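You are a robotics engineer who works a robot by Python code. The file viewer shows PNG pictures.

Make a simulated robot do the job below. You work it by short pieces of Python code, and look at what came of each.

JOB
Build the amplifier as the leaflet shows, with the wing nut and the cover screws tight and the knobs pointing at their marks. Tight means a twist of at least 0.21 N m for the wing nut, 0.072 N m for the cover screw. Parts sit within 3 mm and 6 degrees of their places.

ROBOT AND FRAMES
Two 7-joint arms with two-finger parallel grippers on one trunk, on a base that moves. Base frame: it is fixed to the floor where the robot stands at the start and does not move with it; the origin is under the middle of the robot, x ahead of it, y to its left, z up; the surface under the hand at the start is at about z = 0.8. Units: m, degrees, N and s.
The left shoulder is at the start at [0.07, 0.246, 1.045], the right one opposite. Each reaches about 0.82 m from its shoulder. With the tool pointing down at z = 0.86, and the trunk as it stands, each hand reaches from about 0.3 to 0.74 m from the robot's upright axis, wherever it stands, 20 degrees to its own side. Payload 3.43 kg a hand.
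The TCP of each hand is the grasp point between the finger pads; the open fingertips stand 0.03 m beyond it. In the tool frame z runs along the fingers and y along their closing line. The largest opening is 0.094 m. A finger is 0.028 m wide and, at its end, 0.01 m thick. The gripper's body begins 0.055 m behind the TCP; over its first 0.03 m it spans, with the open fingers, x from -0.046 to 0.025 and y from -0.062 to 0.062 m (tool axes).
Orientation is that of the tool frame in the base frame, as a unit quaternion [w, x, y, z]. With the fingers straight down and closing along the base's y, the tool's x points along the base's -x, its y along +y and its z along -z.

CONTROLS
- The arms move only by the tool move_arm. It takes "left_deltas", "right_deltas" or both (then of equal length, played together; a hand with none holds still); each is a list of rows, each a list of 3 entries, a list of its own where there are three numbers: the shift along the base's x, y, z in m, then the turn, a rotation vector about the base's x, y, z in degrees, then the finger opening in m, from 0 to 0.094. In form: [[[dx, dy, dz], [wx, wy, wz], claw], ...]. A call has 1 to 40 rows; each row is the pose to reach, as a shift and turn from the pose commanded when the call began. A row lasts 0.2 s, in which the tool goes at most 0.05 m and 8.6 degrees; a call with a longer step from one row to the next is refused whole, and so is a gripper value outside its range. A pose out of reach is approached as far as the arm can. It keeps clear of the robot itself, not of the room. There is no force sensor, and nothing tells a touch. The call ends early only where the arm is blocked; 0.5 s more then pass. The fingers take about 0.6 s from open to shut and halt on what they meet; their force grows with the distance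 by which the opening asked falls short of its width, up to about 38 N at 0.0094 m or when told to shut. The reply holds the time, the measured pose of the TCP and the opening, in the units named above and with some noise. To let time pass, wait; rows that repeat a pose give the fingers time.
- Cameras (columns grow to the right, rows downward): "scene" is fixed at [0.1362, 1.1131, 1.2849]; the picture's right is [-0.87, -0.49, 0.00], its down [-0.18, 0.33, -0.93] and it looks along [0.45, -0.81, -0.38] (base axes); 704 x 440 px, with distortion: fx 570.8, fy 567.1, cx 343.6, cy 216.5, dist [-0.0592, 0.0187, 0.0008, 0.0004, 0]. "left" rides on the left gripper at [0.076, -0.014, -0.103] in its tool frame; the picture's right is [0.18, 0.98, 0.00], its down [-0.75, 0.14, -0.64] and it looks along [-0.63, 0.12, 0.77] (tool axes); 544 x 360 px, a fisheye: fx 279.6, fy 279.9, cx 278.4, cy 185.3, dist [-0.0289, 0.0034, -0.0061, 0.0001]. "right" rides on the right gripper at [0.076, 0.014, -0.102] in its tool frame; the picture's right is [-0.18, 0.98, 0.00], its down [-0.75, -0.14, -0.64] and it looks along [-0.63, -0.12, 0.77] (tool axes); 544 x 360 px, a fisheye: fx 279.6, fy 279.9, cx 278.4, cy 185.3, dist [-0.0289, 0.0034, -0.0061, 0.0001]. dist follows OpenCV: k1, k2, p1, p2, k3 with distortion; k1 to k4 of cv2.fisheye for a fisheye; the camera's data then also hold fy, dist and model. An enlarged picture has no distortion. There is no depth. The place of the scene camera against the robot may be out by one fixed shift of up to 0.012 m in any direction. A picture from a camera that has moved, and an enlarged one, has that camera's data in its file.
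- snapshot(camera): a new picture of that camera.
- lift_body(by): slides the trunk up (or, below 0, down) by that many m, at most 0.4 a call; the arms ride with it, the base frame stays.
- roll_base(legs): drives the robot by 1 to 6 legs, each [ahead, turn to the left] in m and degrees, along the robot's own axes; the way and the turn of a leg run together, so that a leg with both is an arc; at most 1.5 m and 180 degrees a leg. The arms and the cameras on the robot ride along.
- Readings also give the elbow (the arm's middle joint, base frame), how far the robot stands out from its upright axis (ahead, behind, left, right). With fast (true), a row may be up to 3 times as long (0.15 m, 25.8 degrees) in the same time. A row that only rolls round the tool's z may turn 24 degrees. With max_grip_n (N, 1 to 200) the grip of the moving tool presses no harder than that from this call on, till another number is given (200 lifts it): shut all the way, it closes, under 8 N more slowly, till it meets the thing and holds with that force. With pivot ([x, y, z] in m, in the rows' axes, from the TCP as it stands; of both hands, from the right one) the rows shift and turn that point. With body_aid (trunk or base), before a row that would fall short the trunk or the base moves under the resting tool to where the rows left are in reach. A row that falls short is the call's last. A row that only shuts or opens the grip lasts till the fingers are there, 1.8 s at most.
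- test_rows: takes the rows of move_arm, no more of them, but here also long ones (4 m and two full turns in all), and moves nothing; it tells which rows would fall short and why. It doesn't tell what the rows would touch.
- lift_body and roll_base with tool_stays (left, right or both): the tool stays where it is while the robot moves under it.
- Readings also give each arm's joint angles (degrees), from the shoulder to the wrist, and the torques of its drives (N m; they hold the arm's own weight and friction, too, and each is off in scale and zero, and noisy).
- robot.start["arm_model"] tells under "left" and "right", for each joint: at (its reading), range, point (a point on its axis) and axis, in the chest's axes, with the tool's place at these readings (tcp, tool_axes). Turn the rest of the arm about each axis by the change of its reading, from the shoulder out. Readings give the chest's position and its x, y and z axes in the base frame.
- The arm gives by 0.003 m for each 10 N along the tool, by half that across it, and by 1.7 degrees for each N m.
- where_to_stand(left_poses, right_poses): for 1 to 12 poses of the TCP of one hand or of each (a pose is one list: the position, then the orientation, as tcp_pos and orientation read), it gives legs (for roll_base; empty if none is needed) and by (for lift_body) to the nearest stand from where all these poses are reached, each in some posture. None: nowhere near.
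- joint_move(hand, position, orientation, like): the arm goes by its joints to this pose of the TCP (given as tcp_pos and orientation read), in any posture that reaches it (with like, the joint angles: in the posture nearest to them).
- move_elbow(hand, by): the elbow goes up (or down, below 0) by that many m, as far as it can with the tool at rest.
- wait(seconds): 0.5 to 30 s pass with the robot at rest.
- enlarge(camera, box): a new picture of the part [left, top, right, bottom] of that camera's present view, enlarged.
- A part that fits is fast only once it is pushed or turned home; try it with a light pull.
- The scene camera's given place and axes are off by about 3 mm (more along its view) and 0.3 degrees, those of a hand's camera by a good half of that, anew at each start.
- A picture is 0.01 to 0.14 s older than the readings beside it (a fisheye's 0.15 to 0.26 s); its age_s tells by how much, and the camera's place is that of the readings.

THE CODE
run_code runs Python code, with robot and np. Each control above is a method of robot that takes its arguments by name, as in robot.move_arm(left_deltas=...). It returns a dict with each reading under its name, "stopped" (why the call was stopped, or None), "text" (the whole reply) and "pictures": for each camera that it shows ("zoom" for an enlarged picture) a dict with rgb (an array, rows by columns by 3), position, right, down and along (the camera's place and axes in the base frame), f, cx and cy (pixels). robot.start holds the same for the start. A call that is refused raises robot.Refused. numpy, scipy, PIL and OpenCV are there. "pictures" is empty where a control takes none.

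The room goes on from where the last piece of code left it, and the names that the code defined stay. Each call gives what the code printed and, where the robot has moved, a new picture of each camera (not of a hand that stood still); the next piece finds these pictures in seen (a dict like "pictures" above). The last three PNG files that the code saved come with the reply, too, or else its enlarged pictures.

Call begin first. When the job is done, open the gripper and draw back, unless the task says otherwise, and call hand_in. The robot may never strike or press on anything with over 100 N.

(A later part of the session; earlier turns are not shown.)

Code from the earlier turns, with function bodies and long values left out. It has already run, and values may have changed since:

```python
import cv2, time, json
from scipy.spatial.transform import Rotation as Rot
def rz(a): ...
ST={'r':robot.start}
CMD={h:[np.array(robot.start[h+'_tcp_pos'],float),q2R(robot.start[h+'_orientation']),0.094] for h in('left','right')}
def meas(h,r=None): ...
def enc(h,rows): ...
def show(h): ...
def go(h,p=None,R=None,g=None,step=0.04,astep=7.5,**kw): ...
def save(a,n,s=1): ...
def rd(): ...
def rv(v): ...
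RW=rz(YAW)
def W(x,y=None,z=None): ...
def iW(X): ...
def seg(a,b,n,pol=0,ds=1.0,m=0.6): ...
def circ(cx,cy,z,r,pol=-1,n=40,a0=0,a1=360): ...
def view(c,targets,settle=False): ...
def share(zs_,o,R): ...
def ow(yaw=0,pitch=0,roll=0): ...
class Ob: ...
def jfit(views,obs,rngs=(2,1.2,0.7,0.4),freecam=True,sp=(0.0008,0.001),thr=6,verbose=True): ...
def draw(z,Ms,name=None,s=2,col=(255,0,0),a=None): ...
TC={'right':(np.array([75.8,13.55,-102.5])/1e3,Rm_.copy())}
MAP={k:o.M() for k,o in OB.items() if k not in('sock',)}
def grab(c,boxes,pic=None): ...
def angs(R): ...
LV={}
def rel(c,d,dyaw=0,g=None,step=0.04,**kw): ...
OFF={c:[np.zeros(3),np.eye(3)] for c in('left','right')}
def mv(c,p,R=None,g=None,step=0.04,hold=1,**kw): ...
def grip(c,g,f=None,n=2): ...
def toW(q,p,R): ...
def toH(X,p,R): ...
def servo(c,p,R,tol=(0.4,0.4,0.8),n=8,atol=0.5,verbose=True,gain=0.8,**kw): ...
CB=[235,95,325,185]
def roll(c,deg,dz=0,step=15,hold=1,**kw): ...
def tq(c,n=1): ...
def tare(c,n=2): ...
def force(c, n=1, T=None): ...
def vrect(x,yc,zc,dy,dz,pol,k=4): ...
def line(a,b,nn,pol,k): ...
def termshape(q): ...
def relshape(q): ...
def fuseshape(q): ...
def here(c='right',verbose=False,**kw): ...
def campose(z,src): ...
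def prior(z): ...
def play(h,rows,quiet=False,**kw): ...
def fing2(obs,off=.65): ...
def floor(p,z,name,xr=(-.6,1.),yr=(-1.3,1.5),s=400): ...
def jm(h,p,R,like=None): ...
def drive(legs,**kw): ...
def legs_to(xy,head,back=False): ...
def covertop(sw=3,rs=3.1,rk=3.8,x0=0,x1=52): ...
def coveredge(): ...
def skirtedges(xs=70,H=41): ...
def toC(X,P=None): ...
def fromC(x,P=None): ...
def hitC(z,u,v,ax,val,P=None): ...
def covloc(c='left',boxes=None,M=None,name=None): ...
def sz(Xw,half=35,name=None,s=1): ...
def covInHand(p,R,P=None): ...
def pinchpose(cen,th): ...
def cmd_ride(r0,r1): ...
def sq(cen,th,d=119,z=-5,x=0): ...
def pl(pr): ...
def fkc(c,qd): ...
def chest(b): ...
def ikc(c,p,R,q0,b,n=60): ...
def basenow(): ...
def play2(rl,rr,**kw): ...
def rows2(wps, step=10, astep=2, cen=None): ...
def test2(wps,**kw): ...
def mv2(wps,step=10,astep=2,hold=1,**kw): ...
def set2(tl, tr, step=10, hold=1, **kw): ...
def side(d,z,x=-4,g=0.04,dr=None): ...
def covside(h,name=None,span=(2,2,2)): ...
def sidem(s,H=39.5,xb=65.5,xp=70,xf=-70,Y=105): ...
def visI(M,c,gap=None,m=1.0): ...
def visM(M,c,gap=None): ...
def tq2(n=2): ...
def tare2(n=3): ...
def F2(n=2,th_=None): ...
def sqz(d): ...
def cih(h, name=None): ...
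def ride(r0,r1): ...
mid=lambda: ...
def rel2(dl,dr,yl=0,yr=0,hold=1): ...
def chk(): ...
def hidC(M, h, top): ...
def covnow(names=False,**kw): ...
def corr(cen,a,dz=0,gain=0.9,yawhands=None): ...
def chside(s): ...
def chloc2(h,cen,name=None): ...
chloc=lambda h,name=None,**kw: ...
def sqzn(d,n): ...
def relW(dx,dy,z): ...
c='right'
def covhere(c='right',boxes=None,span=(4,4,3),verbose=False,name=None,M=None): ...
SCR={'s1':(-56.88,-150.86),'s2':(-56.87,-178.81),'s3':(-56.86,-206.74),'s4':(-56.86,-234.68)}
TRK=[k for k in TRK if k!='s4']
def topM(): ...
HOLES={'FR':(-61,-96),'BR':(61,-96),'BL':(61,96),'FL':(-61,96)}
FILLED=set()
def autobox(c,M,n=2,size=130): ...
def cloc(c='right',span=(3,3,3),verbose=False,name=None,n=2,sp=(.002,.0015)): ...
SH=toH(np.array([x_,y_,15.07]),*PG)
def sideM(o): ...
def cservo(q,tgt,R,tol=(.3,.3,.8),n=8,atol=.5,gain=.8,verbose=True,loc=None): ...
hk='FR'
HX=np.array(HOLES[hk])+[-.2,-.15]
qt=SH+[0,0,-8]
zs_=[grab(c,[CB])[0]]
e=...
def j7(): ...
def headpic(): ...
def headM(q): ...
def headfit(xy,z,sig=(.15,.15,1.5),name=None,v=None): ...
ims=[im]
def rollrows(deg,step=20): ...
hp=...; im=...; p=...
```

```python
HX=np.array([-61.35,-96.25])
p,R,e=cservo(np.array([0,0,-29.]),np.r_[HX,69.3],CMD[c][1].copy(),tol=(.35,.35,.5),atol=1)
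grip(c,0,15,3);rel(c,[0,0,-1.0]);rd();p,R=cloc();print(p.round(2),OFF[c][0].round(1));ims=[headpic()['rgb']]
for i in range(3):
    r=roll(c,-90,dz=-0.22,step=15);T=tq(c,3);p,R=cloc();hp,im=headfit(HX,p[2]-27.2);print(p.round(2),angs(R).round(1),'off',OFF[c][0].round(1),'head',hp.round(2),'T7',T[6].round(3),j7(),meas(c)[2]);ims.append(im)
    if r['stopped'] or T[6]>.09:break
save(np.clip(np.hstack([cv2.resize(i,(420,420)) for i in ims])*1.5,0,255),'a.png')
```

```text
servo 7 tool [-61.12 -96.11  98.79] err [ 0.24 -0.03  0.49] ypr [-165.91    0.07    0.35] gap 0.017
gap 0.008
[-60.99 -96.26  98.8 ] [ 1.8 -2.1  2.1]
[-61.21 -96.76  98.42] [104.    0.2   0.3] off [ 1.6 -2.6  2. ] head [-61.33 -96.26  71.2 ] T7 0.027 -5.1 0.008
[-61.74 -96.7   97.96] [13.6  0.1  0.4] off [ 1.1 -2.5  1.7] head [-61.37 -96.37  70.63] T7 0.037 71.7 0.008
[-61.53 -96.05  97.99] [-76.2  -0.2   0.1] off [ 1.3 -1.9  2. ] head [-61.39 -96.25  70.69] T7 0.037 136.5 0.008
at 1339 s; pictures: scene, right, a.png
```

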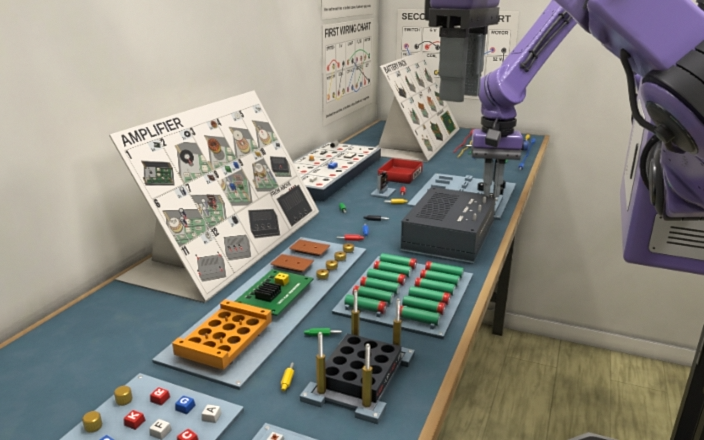

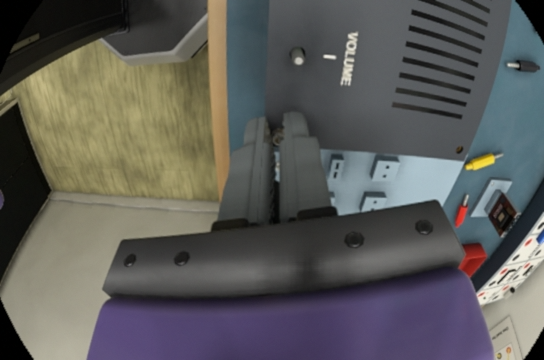

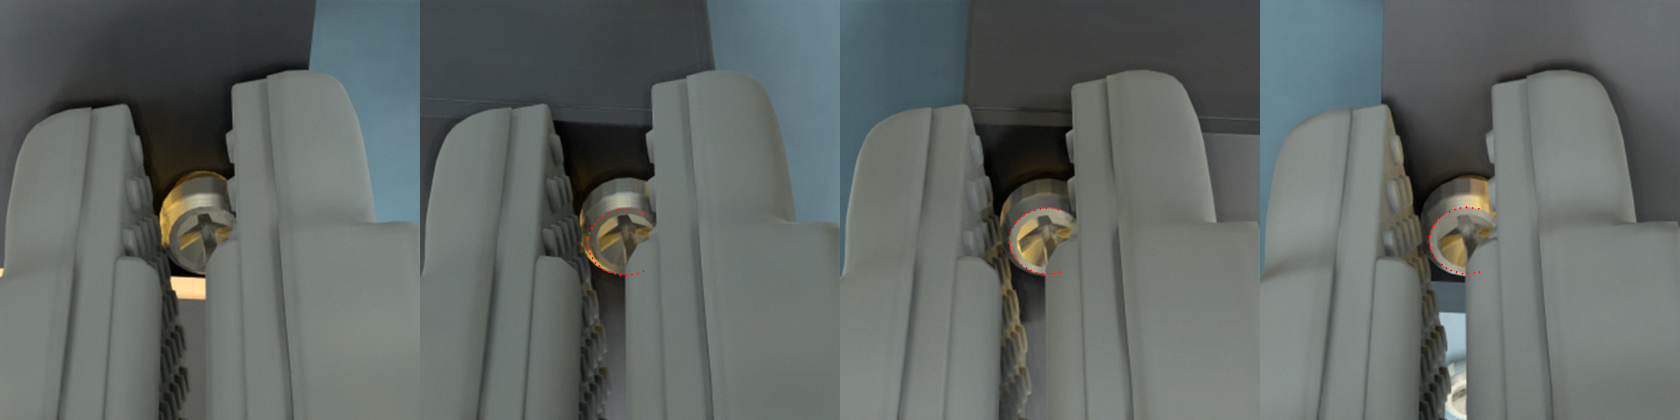

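```python
def back(deg,HX,ztop,gopen=0.017):
    p,R=cloc();rel(c,[0,0,np.clip(OFF[c][0][2]-0.3,0,2)]);grip(c,gopen,None,3);assert meas(c)[2]>gopen-.002
    if p[2]<97.3:rel(c,[0,0,97.3-p[2]])
    r=roll(c,deg,step=20);assert not r['stopped'];rd();cloc();hp,im=headfit(HX,ztop)
    zt=max(hp[2]+27.1,96.0);yaw=angs(CMD[c][1])[0]
    p,R,e=cservo(np.array([0,0,-29.]),np.r_[HX,zt-29],ow(yaw),tol=(.4,.4,.45),atol=.7,n=10)
    print('head',hp.round(2),'j7',j7());return hp,im
def strokeS(HX,n,deg,tmax=.075,rep=3,ims=None,dzp=1.0):
    for i in range(n):
        r=roll(c,-deg,dz=-dzp*deg/360,step=15 if deg>30 else 5);T=tq(c,rep);p,R=cloc();hp,im=headfit(HX,p[2]-27.2)
        print('  ',p.round(2),'yaw',angs(R)[0].round(2),'cmd',angs(CMD[c][1])[0].round(2),'off',OFF[c][0].round(1),'head',hp[2].round(2),'T7',T[6].round(3),j7(),meas(c)[2])
        if ims is not None:ims.append(im)
        if r['stopped'] or T[6]>tmax:return False,hp[2]
    return True,hp[2]
zt=70.6;ims=[]
for k in range(2):
    hp,im=back(270,HX,zt);ims.append(im);grip(c,0,15,3);rel(c,[0,0,-.6]);ok,zt=strokeS(HX,3,90,ims=ims)
    if not ok:break
def sheet(ims,name='a.png',n=4,s=400):
    I=[cv2.resize(np.clip(i*1.5,0,255),(s,s)) for i in ims];I+=[I[0]*0]*(-len(I)%n);save(np.vstack([np.hstack(I[i:i+n]) for i in range(0,len(I),n)]),name)
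sheet(ims)
```

```text
gap 0.0172
servo 1 tool [-61.08 -96.33  97.92] err [ 0.13 -0.25  0.25] ypr [-166.11    0.36    0.25] gap 0.0172
head [-61.31 -96.37  70.57] j7 -85.5
gap 0.0082
   [-61.53 -96.    97.53] yaw 103.78 cmd 104.19 off [ 1.3 -2.1  1.8] head 70.1 T7 0.017 -3.6 0.0081
   [-61.24 -96.55  97.04] yaw 14.05 cmd 14.19 off [ 1.6 -2.6  1.5] head 70.13 T7 0.017 72.5 0.0081
   [-61.44 -96.44  97.  ] yaw -76.0 cmd -75.81 off [ 1.4 -2.5  1.8] head 70.15 T7 0.0 137.8 0.0082
gap 0.0168
servo 1 tool [-60.93 -96.08  96.87] err [ 0.29  0.07 -0.22] ypr [-165.99    0.3     0.13] gap 0.0168
head [-61.29 -96.4   69.99] j7 -85.1
gap 0.0077
   [-61.33 -96.89  96.48] yaw 103.62 cmd 104.19 off [ 1.7 -2.9  1. ] head 69.56 T7 0.027 -3.2 0.0077
   [-61.79 -96.6   96.16] yaw 14.0 cmd 14.19 off [ 1.2 -2.6  1. ] head 69.53 T7 0.02 73.5 0.0077
   [-61.57 -95.84  96.17] yaw -76.3 cmd -75.81 off [ 1.5 -1.9  1.2] head 69.53 T7 0.043 139.7 0.0077
at 1372 s; pictures: scene, a.png
```

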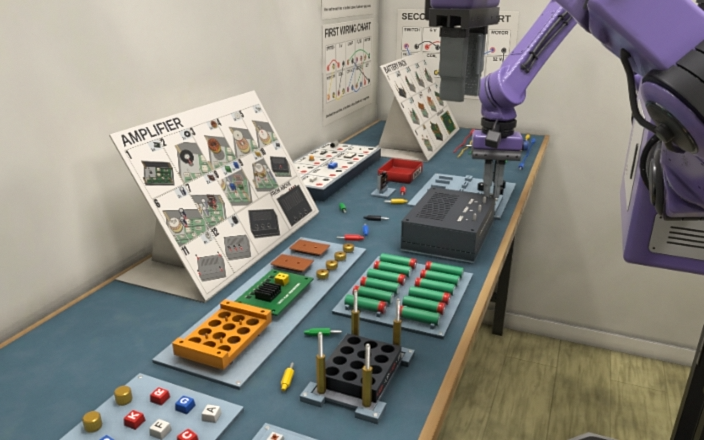

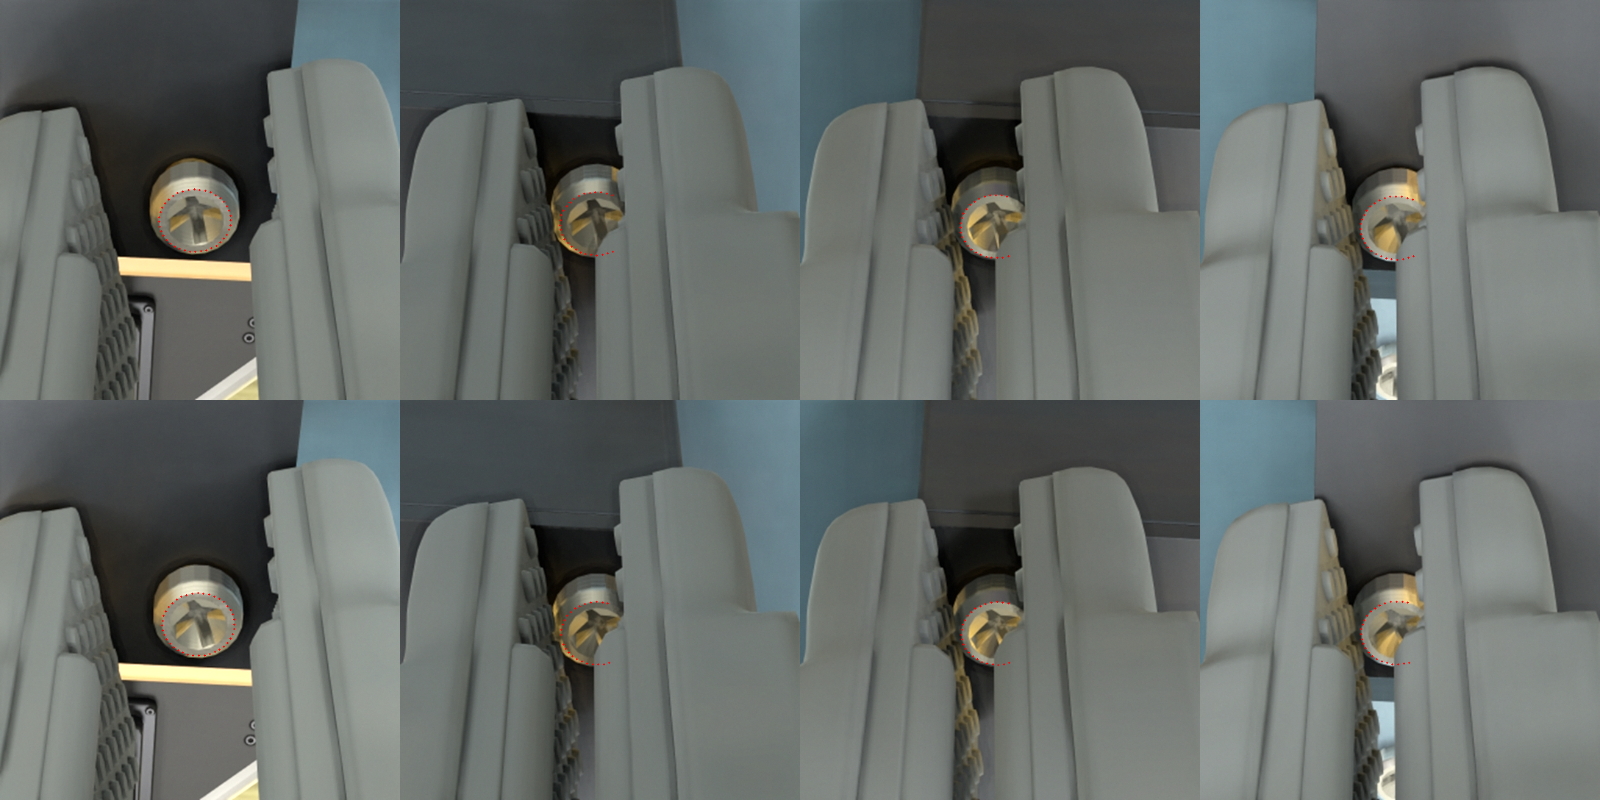

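```python
ims=[]
hp,im=back(270,HX,69.4);grip(c,0,30,3);rd();cloc();ims.append(headfit(HX,hp[2])[1]);ok,zt=strokeS(HX,3,90,ims=ims,rep=5,dzp=.8)
if ok:
    hp,im=back(270,HX,zt);grip(c,0,30,3);rd();cloc();ims.append(headfit(HX,hp[2])[1]);ok,zt=strokeS(HX,6,45,ims=ims,rep=5,dzp=.8,tmax=.09)
sheet(ims)
```

```text
gap 0.0167
servo 2 tool [-61.65 -96.32  96.43] err [-0.33 -0.25 -0.01] ypr [-166.1     0.15    0.34] gap 0.0167
head [-61.29 -96.41  69.34] j7 -84.6
gap 0.0078
   [-61.4  -96.04  96.13] yaw 103.94 cmd 104.19 off [ 0.8 -2.6  0.3] head 68.96 T7 0.032 -3.1 0.0077
   [-60.97 -96.42  95.78] yaw 13.83 cmd 14.19 off [ 1.2 -3.   0.2] head 68.93 T7 0.034 74.0 0.0077
   [-61.34 -96.52  95.78] yaw -75.73 cmd -75.81 off [ 0.9 -3.1  0.4] head 68.85 T7 0.014 140.8 0.0077
gap 0.0168
servo 3 tool [-61.31 -96.07  95.65] err [-0.08  0.08 -0.35] ypr [-165.77    0.28    0.14] gap 0.0168
head [-61.33 -96.4   68.69] j7 -84.4
gap 0.0079
   [-61.44 -96.42  95.46] yaw 148.75 cmd 149.19 off [ 1.9 -3.3  1.5] head 68.65 T7 0.032 -43.3 0.0079
   [-61.35 -96.24  95.29] yaw 103.73 cmd 104.19 off [ 2.  -3.1  1.4] head 68.52 T7 0.022 -2.6 0.0079
   [-60.05 -94.5   89.08] yaw 58.66 cmd 59.19 off [ 3.3 -1.4 -4.7] head 61.92 T7 0.04 37.1 0.0079
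   [-61.42 -96.57  93.45] yaw 13.61 cmd 14.19 off [ 1.9 -3.4 -0.2] head 66.9 T7 0.036 75.6 0.0078
   [-62.31 -96.86  95.  ] yaw -31.33 cmd -30.81 off [ 1.  -3.7  1.4] head 67.59 T7 0.032 110.8 0.0078
   [-62.3  -96.68  95.39] yaw -76.38 cmd -75.81 off [ 1.  -3.6  1.9] head 68.41 T7 0.034 142.4 0.0078
at 1424 s; pictures: scene, a.png
```

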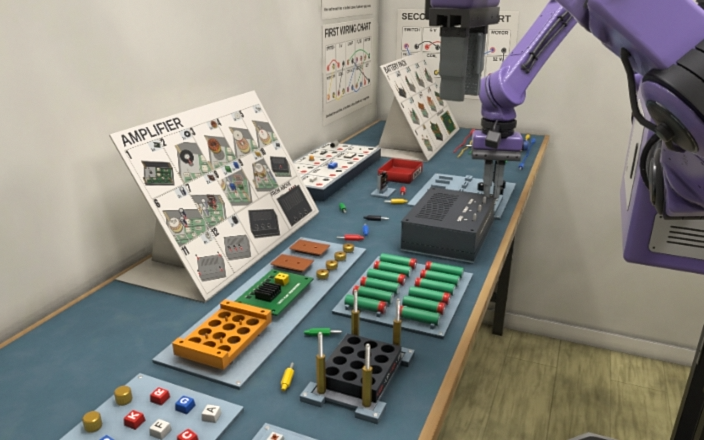

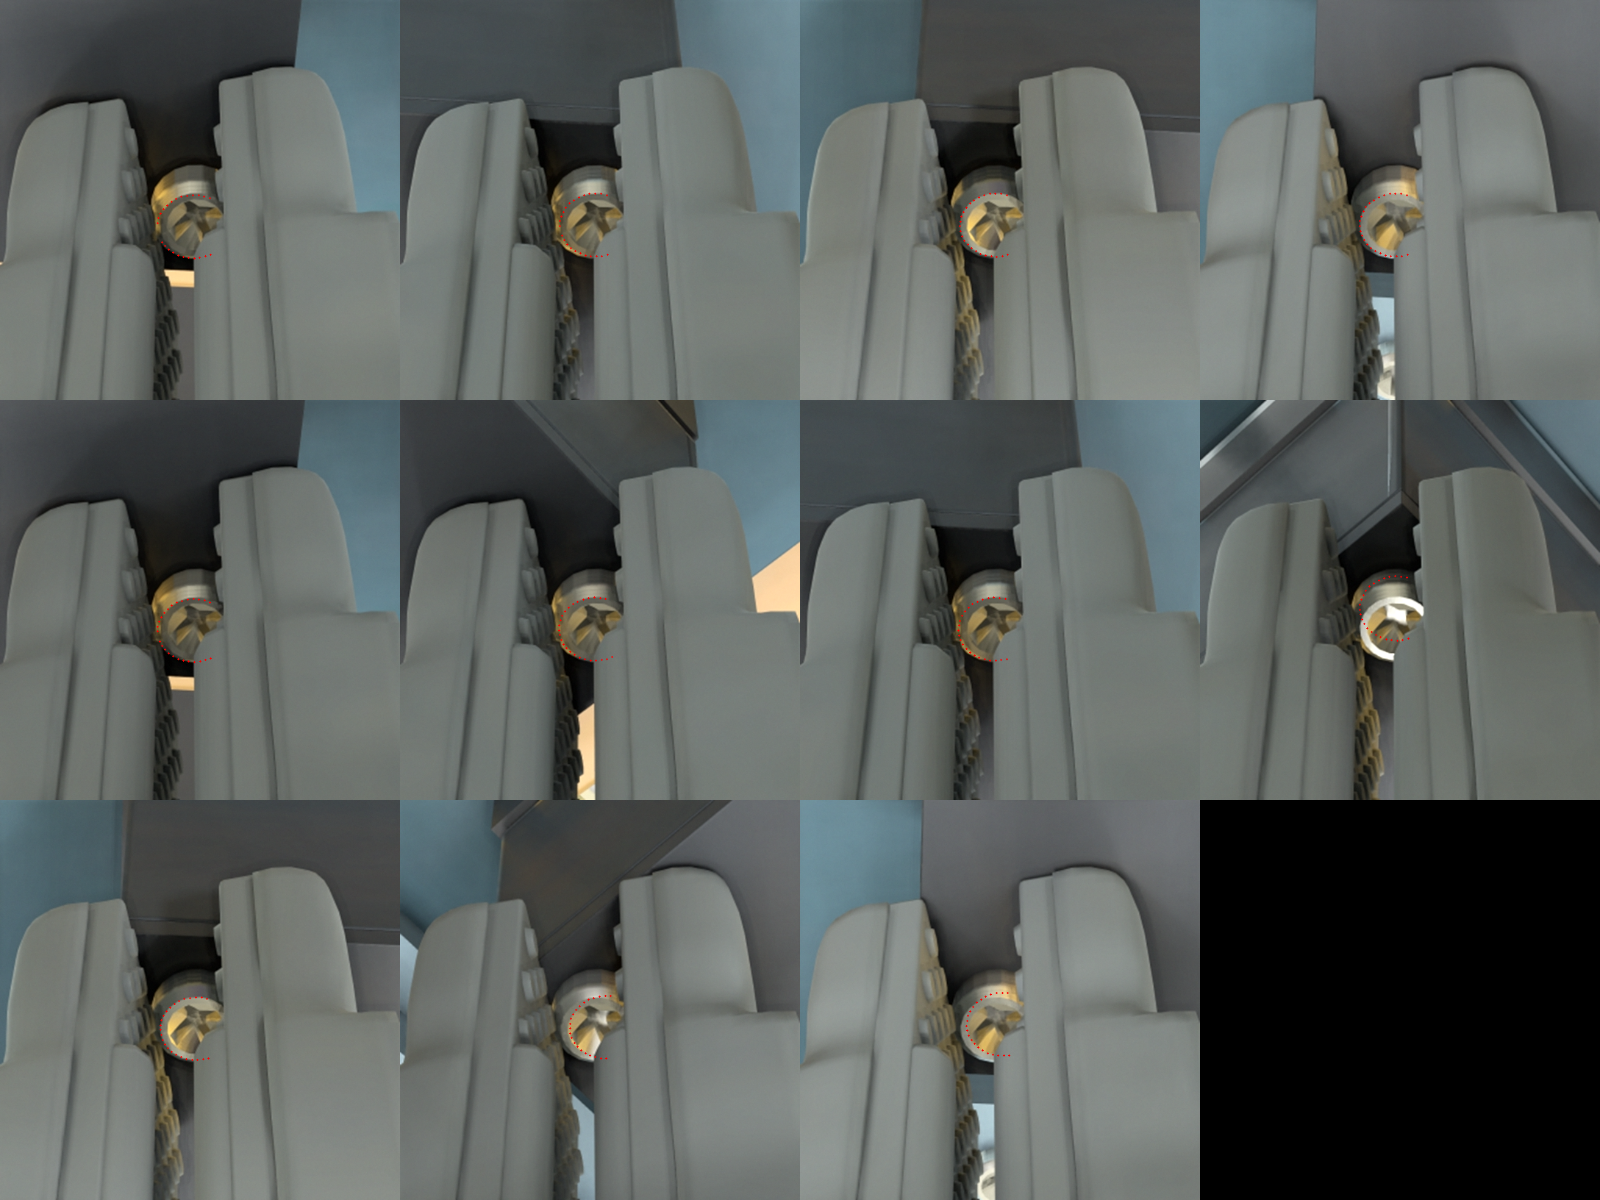

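```python
rel(c,[0,0,1.5]);grip(c,0.02,None,3);rel(c,[0,0,25],step=.01);roll(c,76,step=20)
FILLED.add('FR')
def hexM(q):
    o=[]
    for k in range(6):
        a=np.radians(q[3]+60*k);n=np.array([np.cos(a),np.sin(a),0]);t=np.array([-n[1],n[0],0]);m=np.array([q[0],q[1],61])+n*q[2]
        o.append(line(m-t*q[2]*.55,m+t*q[2]*.55,n,1,6))
    return np.vstack(o)
def holecheck(keys):
    im=[];out={}
    for k in keys:
        x,y=HOLES[k];mv(c,[x+58,y-8,125],ow(0),0.06);rd();p,R=cloc(span=(4,4,3))
        z=view(c,[([x,y,63],6)])[0];share([z],LV[c][0]['o'],LV[c][0]['Rf'])
        if k in FILLED:
            o1=Ob(lambda q:circ(q[0],q[1],q[2],3.6,0,40),np.array([x,y,68.2]),(1,1,.2));jfit([[z]],{'h':o1},freecam=False,rngs=(1,.6,.3),verbose=False);Ms=[o1.M()];print(k,'head',o1.p.round(2))
        else:
            o1=Ob(lambda q:circ(q[0],q[1],64,3.1,0,40),np.array([x,y],float),(1,1));o2=Ob(hexM,np.array([x,y,2.15,0.]),(1,1,.2,4))
            jfit([[z]],{'c':o1,'h':o2},freecam=False,rngs=(.8,.5,.3),verbose=False);Ms=[o1.M(),o2.M()];out[k]=o2.p[:2]-o1.p
            print(k,'cover hole',o1.p.round(2),'standoff-cover',out[k].round(2),o2.p[2:].round(2))
        im.append(draw(z,Ms,s=1))
    sheet(im);return out
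HOFF=holecheck(['FR','BR','BL','FL'])
```

```text
gap 0.0197
FR head [-61.09 -96.22  68.19]
BR cover hole [ 60.91 -95.95] standoff-cover [-0.34 -0.75] [2.07 0.09]
BL cover hole [60.94 96.14] standoff-cover [-0.06 -0.31] [2.06 0.05]
FL cover hole [-61.09  95.94] standoff-cover [-0.   -0.37] [ 2.06 -0.06]
at 1436 s; pictures: scene, right, a.png
```

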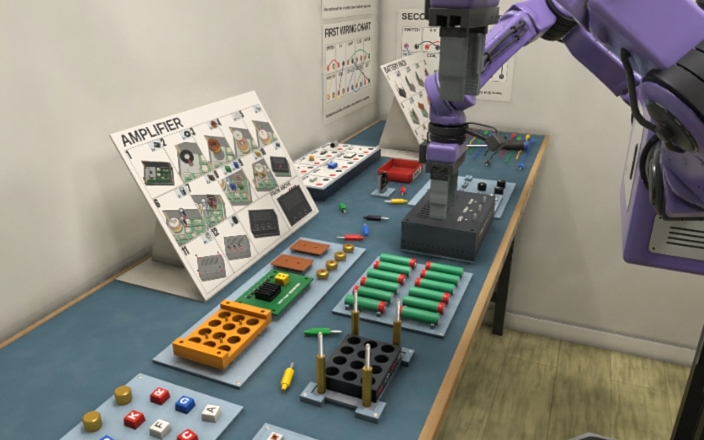

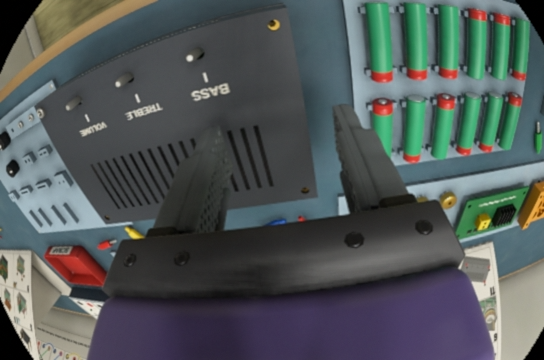

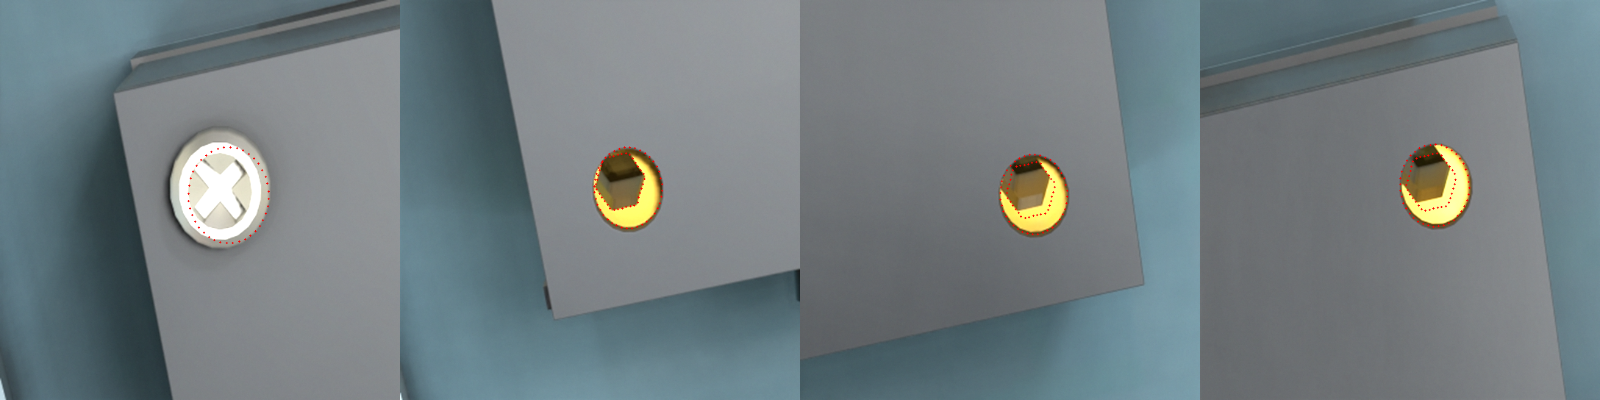

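```python
_cloc=cloc;TRX={'right':np.array([0.3,-1.6,0.])}
def cloc(c='right',**kw):
    old=[OFF[c][0].copy(),OFF[c][1].copy()];p,R=_cloc(c,**kw);d=p-iW(meas(c)[0])-TRX[c]
    if abs(d).max()>3.3:
        OFF[c]=old;kw.update(span=(1,1,1),n=3);p,R=_cloc(c,**kw);d2=p-iW(meas(c)[0])-TRX[c];print('  cloc retry',d.round(1),d2.round(1))
        if abs(d2).max()>3.6:
            OFF[c]=old;p=iW(CMD[c][0])+old[0];R=old[1]@CMD[c][1];t,r=TC[c];share(LV[c],W(p)+R@t,R@r);print('  cloc failed')
    return p,R
def pickscrew(key):
    global TRK
    x_,y_=SCR[key];p0=iW(CMD[c][0])
    mv(c,[p0[0],p0[1],135],None,step=.02);mv(c,[x_,y_,135],ow(0),0.018);mv(c,[x_,y_,60],None,step=.02);rd()
    servo(c,[x_,y_,58],ow(0),tol=(.6,.6,1.5),atol=.35,keys=TRK);tare(c)
    mv(c,[x_,y_,46.8],None,step=0.005);rd();servo(c,[x_,y_,46.5],ow(0),tol=(.5,.45,.33),atol=.6,n=12,keys=TRK);F=force(c,2);print(F.round(1))
    if F[2]<-1.5:rel(c,[0,0,-F[2]*.25])
    MAP.pop(key,None);TRK=[k for k in TRK if k!=key]
    grip(c,0,15,3);rd();p,R=here(c,keys=TRK);SH=toH(np.array([x_,y_,15.07]),p,R);SH[1]=0;print('in hand',SH.round(2));ims=[headpic()['rgb']]
    rel(c,[0,0,12],step=.002);mv(c,[x_,y_,135],None,step=.02);rd();ims.append(headpic()['rgb']);print(meas(c)[2]);return SH,ims
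SH,ims=pickscrew('s3')
hk='BL';HX=np.array(HOLES[hk])+[-.55,-.75]
mv(c,[*HX,135],None,step=.03);mv(c,[*HX,112],None,step=.02);rd();p,R=cloc(verbose=True,name='b.png',span=(4,4,3));ims.append(headpic()['rgb']);sheet(ims);show(c)
print(robot.test_rows(right_deltas=enc(c,rollrows(-76)))['text'],robot.test_rows(right_deltas=enc(c,rollrows(175)))['text'])
```

```text
servo: large error [2.2725 4.4275 6.6674]
servo 0 at [ -54.59 -202.31   64.67] err [2.27 4.43 6.67] ypr [ 0.17 -0.35 -0.02] gap 0.0177
servo 2 at [ -56.83 -207.02   46.27] err [ 0.03 -0.28 -0.23] ypr [ 0.13 -0.13 -0.01] gap 0.0176
[-0.7  1.5 -3.   0. ]
gap 0.0082
in hand [  0.74   0.   -31.26]
0.0082
loc n 586 inl 562 med 0.34 d mm [-0.88 -1.86 -1.33] deg [-0.02 -0.21  0.12]
  tool [ 57.85  93.93 111.91] [ 0.17  0.07 -0.21] t-r [-0.6 -2.6  0.9]
right t 1456.0 p [0.5156 0.1995 0.911 ] err mm [-0.3 -0.2  0.1] aerr [-0.04 -0.05 -0.13] gap 0.0082 q [124.1, -5.9, 55.1, 74.3, -19.9, -82.6, 83.6]
every row is in reach every row is in reach
at 1456 s; pictures: scene, right, b.png, a.png
```

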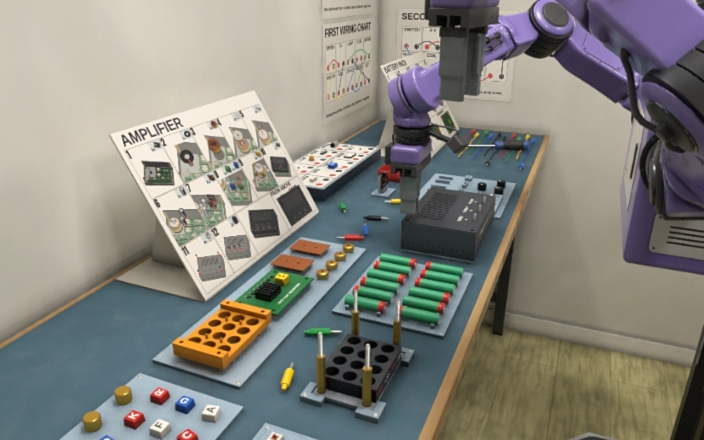

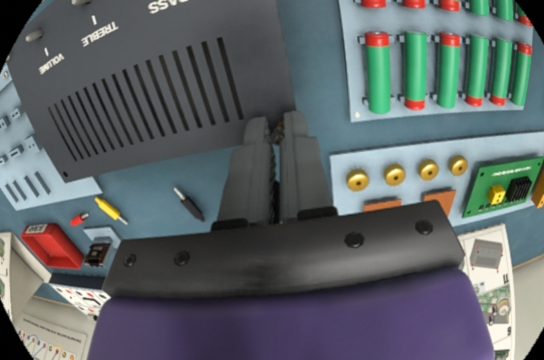

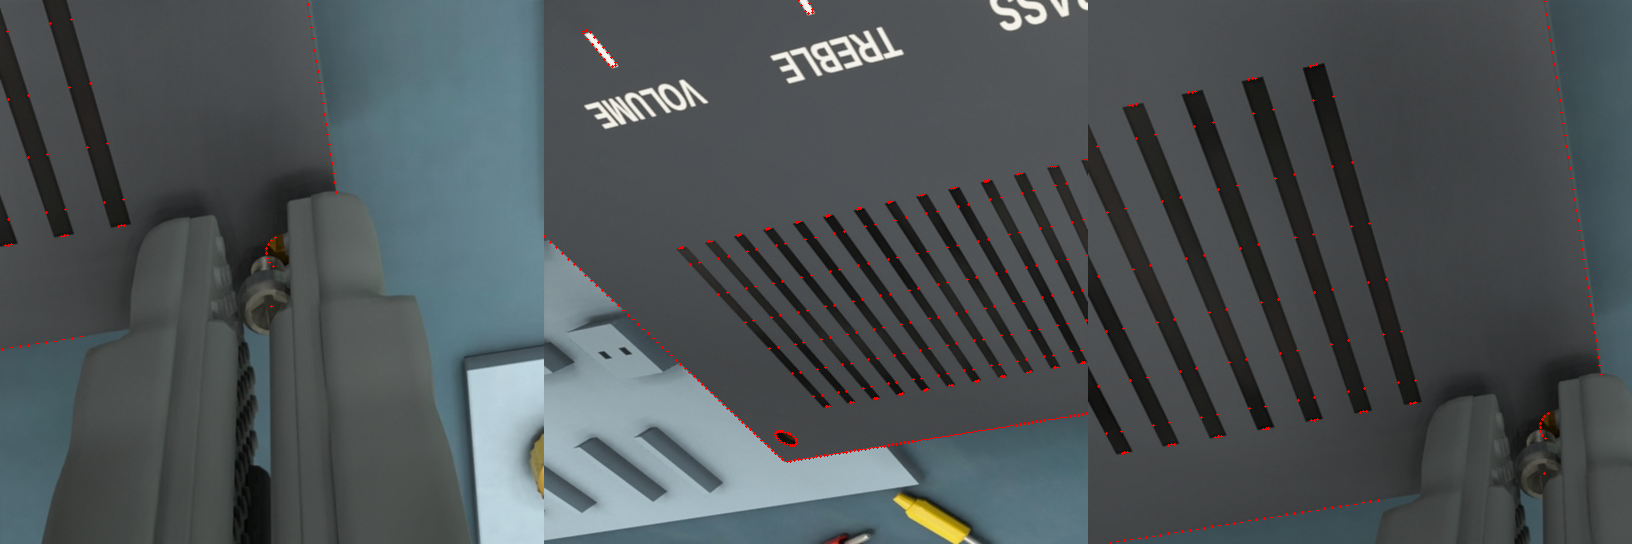

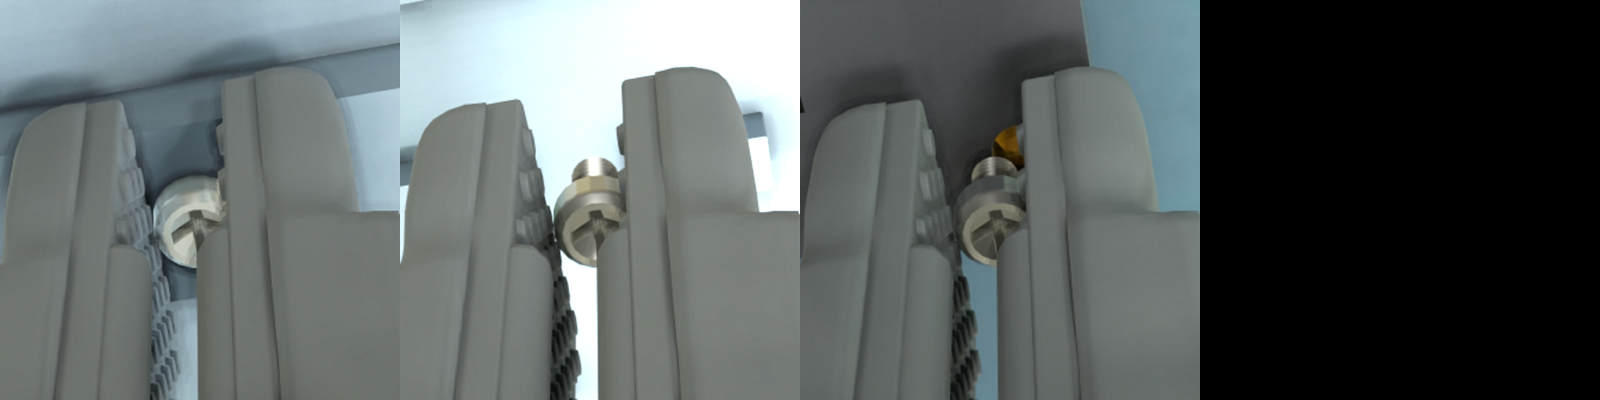

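```python
def insert(hk,HX,SH):
    qt=SH+[0,0,-8];mid_=(np.array(HOLES[hk])+HX)/2
    p,R,e=cservo(qt,np.r_[mid_,66.2],ow(0),n=10)
    tare(c,3);ims=[headpic()['rgb']];e=np.zeros(3)
    for i in range(10):
        rel(c,[-.6*e[0],-.6*e[1],-1.3],step=.003);rd();p,R=cloc();tip=toW(qt,p,R);e=tip-np.r_[HX if tip[2]<64.2 else mid_,64];F=force(c);print('  ',p.round(2),'tip',e.round(2),'off',OFF[c][0].round(1),F.round(1))
        if F[2]<-2:break
    ims.append(headpic()['rgb']);return p,ims
p,ims=insert(hk,HX,SH);sheet(ims);sz([*HX,66],12,'b.png')
```

```text
large error [-2.0806 -1.8473  6.4263]
servo 0 tool [ 57.85  93.92 111.88] err [-2.08 -1.85  6.43] ypr [ 0.17  0.08 -0.21] gap 0.0082
   [ 58.53  93.39 110.79] tip [-1.41 -2.37  7.53] off [-0.2 -3.3  1.2] [-0.1  0.3 -0.2  0. ]
   [ 59.49  94.   109.55] tip [-0.45 -1.77  6.3 ] off [-0.1 -4.1  1.3] [-0.1 -0.2  0.1 -0. ]
   [ 60.44  96.48 108.07] tip [0.51 0.72 4.81] off [ 0.6 -2.6  1.1] [-0.  -0.  -0.2  0. ]
   [ 59.6   96.28 106.96] tip [-0.32  0.52  3.7 ] off [ 0.  -2.4  1.3] [ 0.2 -0.  -0.   0. ]
   [ 59.77  96.47 105.16] tip [-0.14  0.71  1.91] off [ 0.  -1.9  0.8] [-0.1  0.3 -0.8  0. ]
   [ 60.23  95.72 103.78] tip [ 0.33 -0.04  0.52] off [ 0.4 -2.2  0.7] [-0.  -0.2  0.2 -0. ]
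   [ 59.46  95.47 102.72] tip [-0.15  0.09 -0.54] off [-0.2 -2.5  0.9] [-0.1 -0.2 -0.1 -0. ]
   [ 59.56  95.64 101.55] tip [-0.05  0.26 -1.7 ] off [-0.2 -2.3  1.1] [-0.1  0.1 -0.4  0. ]
   [ 59.6   95.64 100.3 ] tip [-0.    0.27 -2.95] off [-0.2 -2.1  1.1] [-0.3  0.1  0.5 -0. ]
   [59.74 95.25 99.22] tip [ 0.07 -0.12 -4.03] off [-0.  -2.4  1.3] [ 1.3 -0.9 -0.1  0. ]
at 1468 s; pictures: scene, right, a.png, b.png
```

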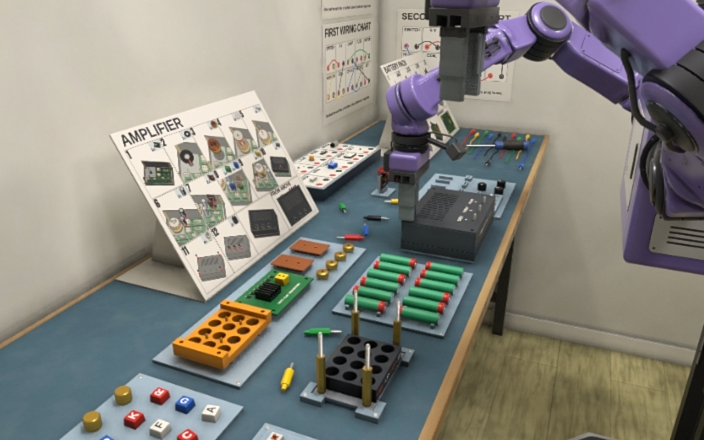

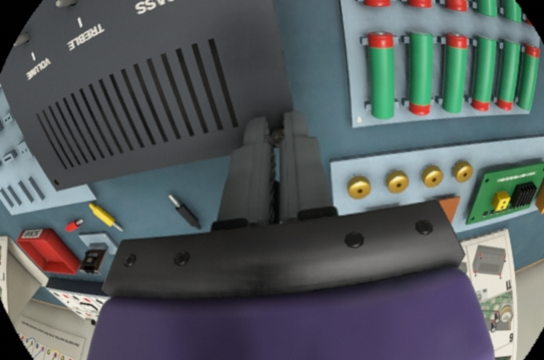

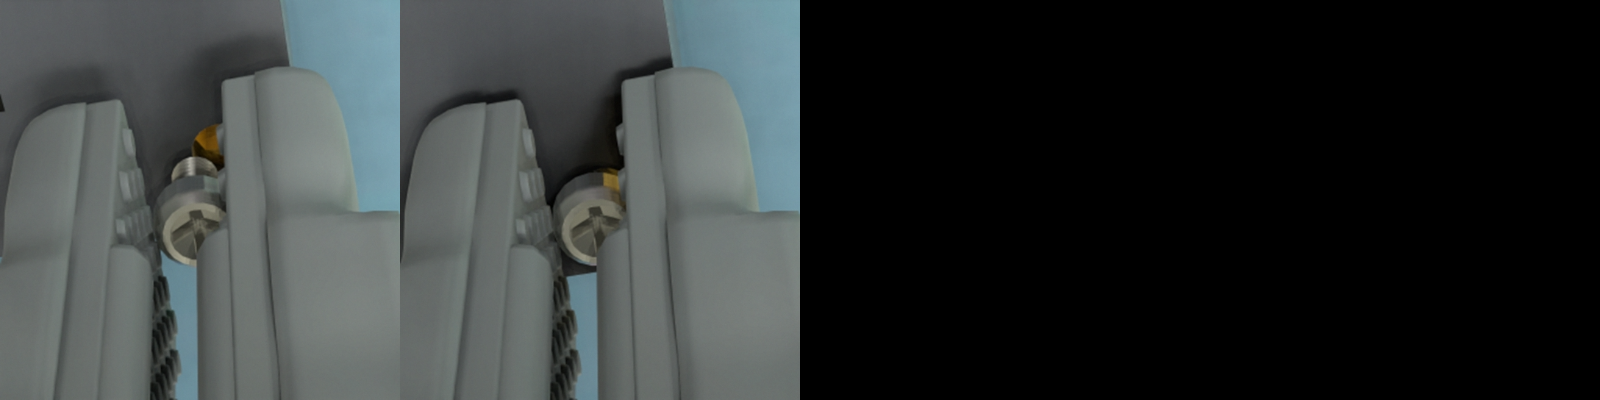

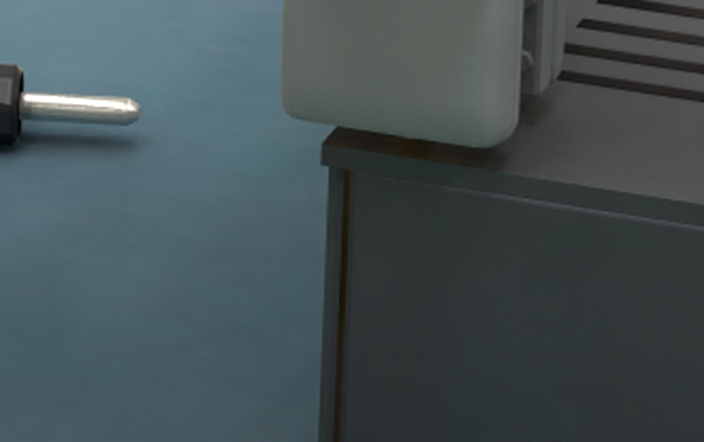

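```python
def feedmore(HX,SH,n=4):
    qt=SH+[0,0,-8]
    for i in range(n):
        rel(c,[0,0,-1.0],step=.003);rd();p,R=cloc();e=toW(qt,p,R)-np.r_[HX,64];F=force(c);print('  ',p.round(2),'tip',e.round(2),'off',OFF[c][0].round(1),F.round(1))
        if F[2]<-2:break
    return p
p=feedmore(HX,SH)
def rundown(hk,HX,ztop,first=76,zstop=68.9,nmax=5):
    FILLED.add(hk);ims=[]
    if first:ok,_=strokeS(HX,1,first,dzp=.8,ims=ims)
    for k in range(nmax):
        hp,im=back(270,HX,ztop);ims.append(im);HX=.5*HX+.5*hp[:2];grip(c,0,30,3);rel(c,[0,0,-.4])
        ok,_=strokeS(HX,2,135,dzp=.8,ims=ims,rep=4,tmax=.085);ztop=hp[2]-.6
        if not ok or ztop<zstop:break
    sheet(ims,n=6,s=270);return HX,ztop
if p[2]<98.7:HX,zt=rundown(hk,HX,71.2)
```

```text
[59.47 95.31 98.63] tip [-0.18 -0.01 -4.63] off [-0.3 -2.3  1.7] [ 1.6 -2.2 -1.3 -0. ]
   [59.43 95.28 98.61] tip [-0.17  0.   -4.65] off [-0.3 -2.3  2.7] [ 1.4 -2.2 -4.7 -0. ]
   [60.15 95.86 98.89] yaw -75.54 cmd -75.71 off [ 0.4 -1.8  3.2] head 71.15 T7 0.027 145.0 0.008
gap 0.0176
servo 10 tool [60.5  95.16 98.02] err [ 0.06 -0.4  -0.48] ypr [-165.7     0.12    0.62] gap 0.0176
head [60.36 95.37 71.4 ] j7 -86.1
gap 0.0079
   [59.93 94.76 98.22] yaw 59.2 cmd 59.29 off [ 0.1 -4.7 -0.2] head 70.79 T7 0.035 33.0 0.0079
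   [60.14 96.08 98.61] yaw -75.65 cmd -75.71 off [ 0.3 -3.4  0.5] head 70.7 T7 0.002 145.1 0.0079
gap 0.0165
servo 6 tool [60.4  95.8  98.03] err [-0.08  0.35  0.15] ypr [-165.54    0.19    0.22] gap 0.0165
head [60.32 95.31 70.78] j7 -85.8
gap 0.0076
   [59.68 94.54 98.44] yaw 59.14 cmd 59.18 off [ 0.1 -4.2  1.4] head 71.3 T7 0.015 33.6 0.0075
   [60.13 95.91 98.74] yaw -75.59 cmd -75.82 off [ 0.6 -2.9  2. ] head 71.43 T7 0.012 145.4 0.0075
gap 0.0166
servo 10 tool [60.59 95.23 97.28] err [ 0.07 -0.19  0.1 ] ypr [-165.87    0.37    0.14] gap 0.0166
head [60.3  95.33 70.08] j7 -85.5
gap 0.0076
   [60.06 94.78 97.73] yaw 58.81 cmd 59.18 off [ 0.4 -3.6  1.2] head 70.62 T7 0.022 34.9 0.0076
   [60.26 95.64 98.14] yaw -75.56 cmd -75.82 off [ 0.6 -2.7  1.9] head 70.89 T7 0.022 146.4 0.0076
gap 0.0167
servo 7 tool [60.65 95.3  96.98] err [ 0.18 -0.08  0.4 ] ypr [-165.89    0.3     0.04] gap 0.0167
head [60.28 95.29 69.48] j7 -85.2
gap 0.008
   [59.98 94.52 97.16] yaw 58.74 cmd 59.18 off [ 0.2 -3.8  2.1] head 70.13 T7 0.035 35.3 0.0077
   [60.19 95.79 97.47] yaw -76.36 cmd -75.82 off [ 0.4 -2.5  2.7] head 70.28 T7 0.055 148.2 0.0077
at 1565 s; pictures: scene, right, a.png
```

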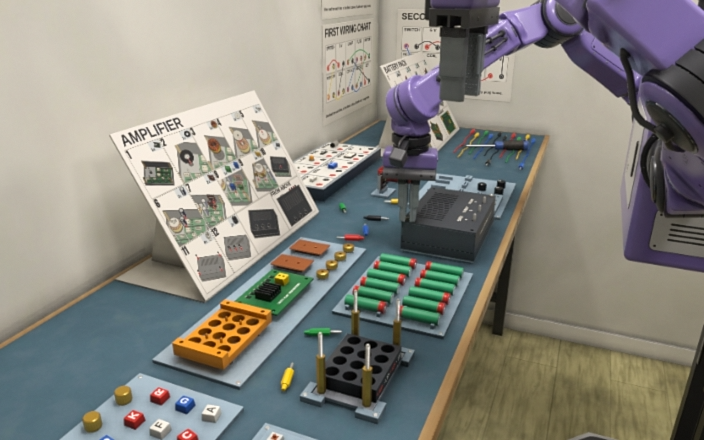

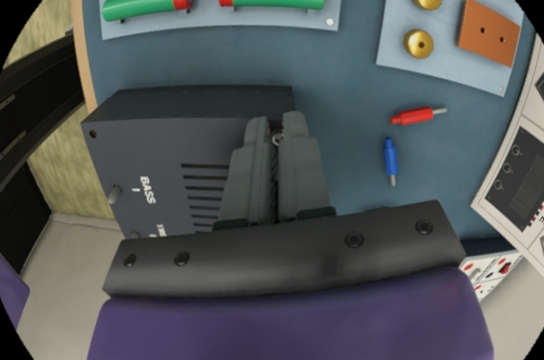

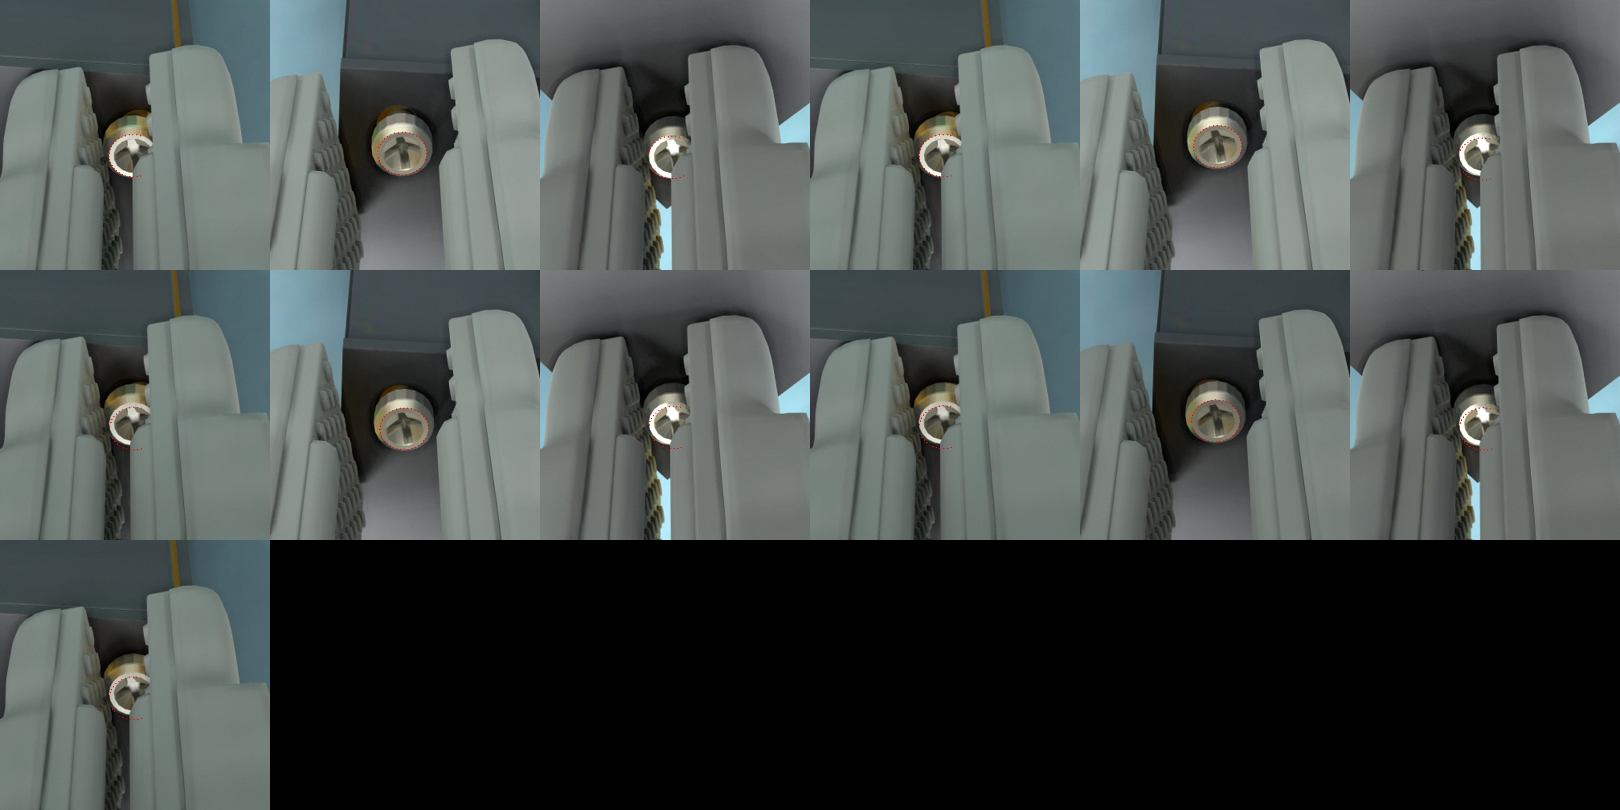

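```python
HXS={'FR':np.array([-61.45,-96.7]),'BL':HX.copy()}
def leave(yaw0=0):
    p,R=cloc();rel(c,[0,0,np.clip(OFF[c][0][2]-0.3,0,2)]);grip(c,0.02,None,3);assert meas(c)[2]>.018
    rel(c,[0,0,30],step=.01);a=angs(CMD[c][1])[0];a=a+360 if a<-100 else a
    if abs(yaw0-a)>1:roll(c,yaw0-a,step=20)
leave()
def hexM(q):
    o=[]
    for k in range(6):
        a=np.radians(60*k);n=np.array([np.cos(a),np.sin(a),0]);t=np.array([-n[1],n[0],0]);m=np.array([q[0],q[1],61])+n*2.06
        o.append(line(m-t*1.15,m+t*1.15,n,1,6))
    return np.vstack(o)
def holecheck(keys):
    im=[];out={}
    for k in keys:
        x,y=HOLES[k];mv(c,[x+58,y-8,125],ow(0),0.06);rd();p,R=cloc(span=(4,4,3))
        z=view(c,[([x,y,63],6)])[0];share([z],LV[c][0]['o'],LV[c][0]['Rf'])
        o1=Ob(lambda q:circ(q[0],q[1],64,3.1,0,40),np.array([x,y],float),(1,1));o2=Ob(hexM,np.array([x-.5,y-.7]),(1,1))
        jfit([[z]],{'c':o1,'h':o2},freecam=False,rngs=(.9,.6,.3),verbose=False);Ms=[o1.M(),o2.M()];out[k]=o2.p[:2]-o1.p
        print(k,'cover hole',o1.p.round(2),'standoff-cover',out[k].round(2));im.append(draw(z,Ms,s=1))
    sheet(im,'b.png');return out
HOFF=holecheck(['FL','BR'])
def pickscrew(key):
    global TRK
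    x_,y_=SCR[key];p0=iW(CMD[c][0])+OFF[c][0]
    mv(c,[p0[0],p0[1],135],None,step=.02);mv(c,[x_,y_,135],ow(0),0.018);mv(c,[x_,y_,75],None,step=.02);rd();here(c,keys=TRK);mv(c,[x_,y_,58],None,step=.01);rd()
    servo(c,[x_,y_,58],ow(0),tol=(.6,.6,1.5),atol=.35,keys=TRK);tare(c)
    mv(c,[x_,y_,47],None,step=0.005);rd();servo(c,[x_,y_,46.5],ow(0),tol=(.5,.45,.33),atol=.6,n=12,keys=TRK);F=force(c,2);print(F.round(1))
    if F[2]<-1.5:rel(c,[0,0,-F[2]*.2])
    MAP.pop(key,None);TRK=[k for k in TRK if k!=key]
    grip(c,0,15,3);rd();p,R=here(c,keys=TRK);SH=toH(np.array([x_,y_,15.07]),p,R);SH[1]=0;print('in hand',SH.round(2));ims=[headpic()['rgb']]
    rel(c,[0,0,12],step=.002);mv(c,[x_,y_,135],None,step=.02);rd();ims.append(headpic()['rgb']);print(meas(c)[2]);return SH,ims
SH,ims=pickscrew('s2');sheet(ims)
```

```text
gap 0.0197
FL cover hole [-61.09  96.01] standoff-cover [-0.73 -0.88]
BR cover hole [ 60.87 -95.95] standoff-cover [-0.33 -0.79]
servo 1 at [ -56.5  -179.02   57.53] err [ 0.37 -0.21 -0.47] ypr [0.04 0.13 0.  ] gap 0.0174
servo 0 at [ -57.28 -178.69   46.24] err [-0.41  0.12 -0.26] ypr [0.03 0.15 0.04] gap 0.0176
[-0.2 -0.1 -0.8  0. ]
gap 0.0083
in hand [  0.26   0.   -31.17]
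0.0083
at 1588 s; pictures: scene, right, b.png, a.png
```

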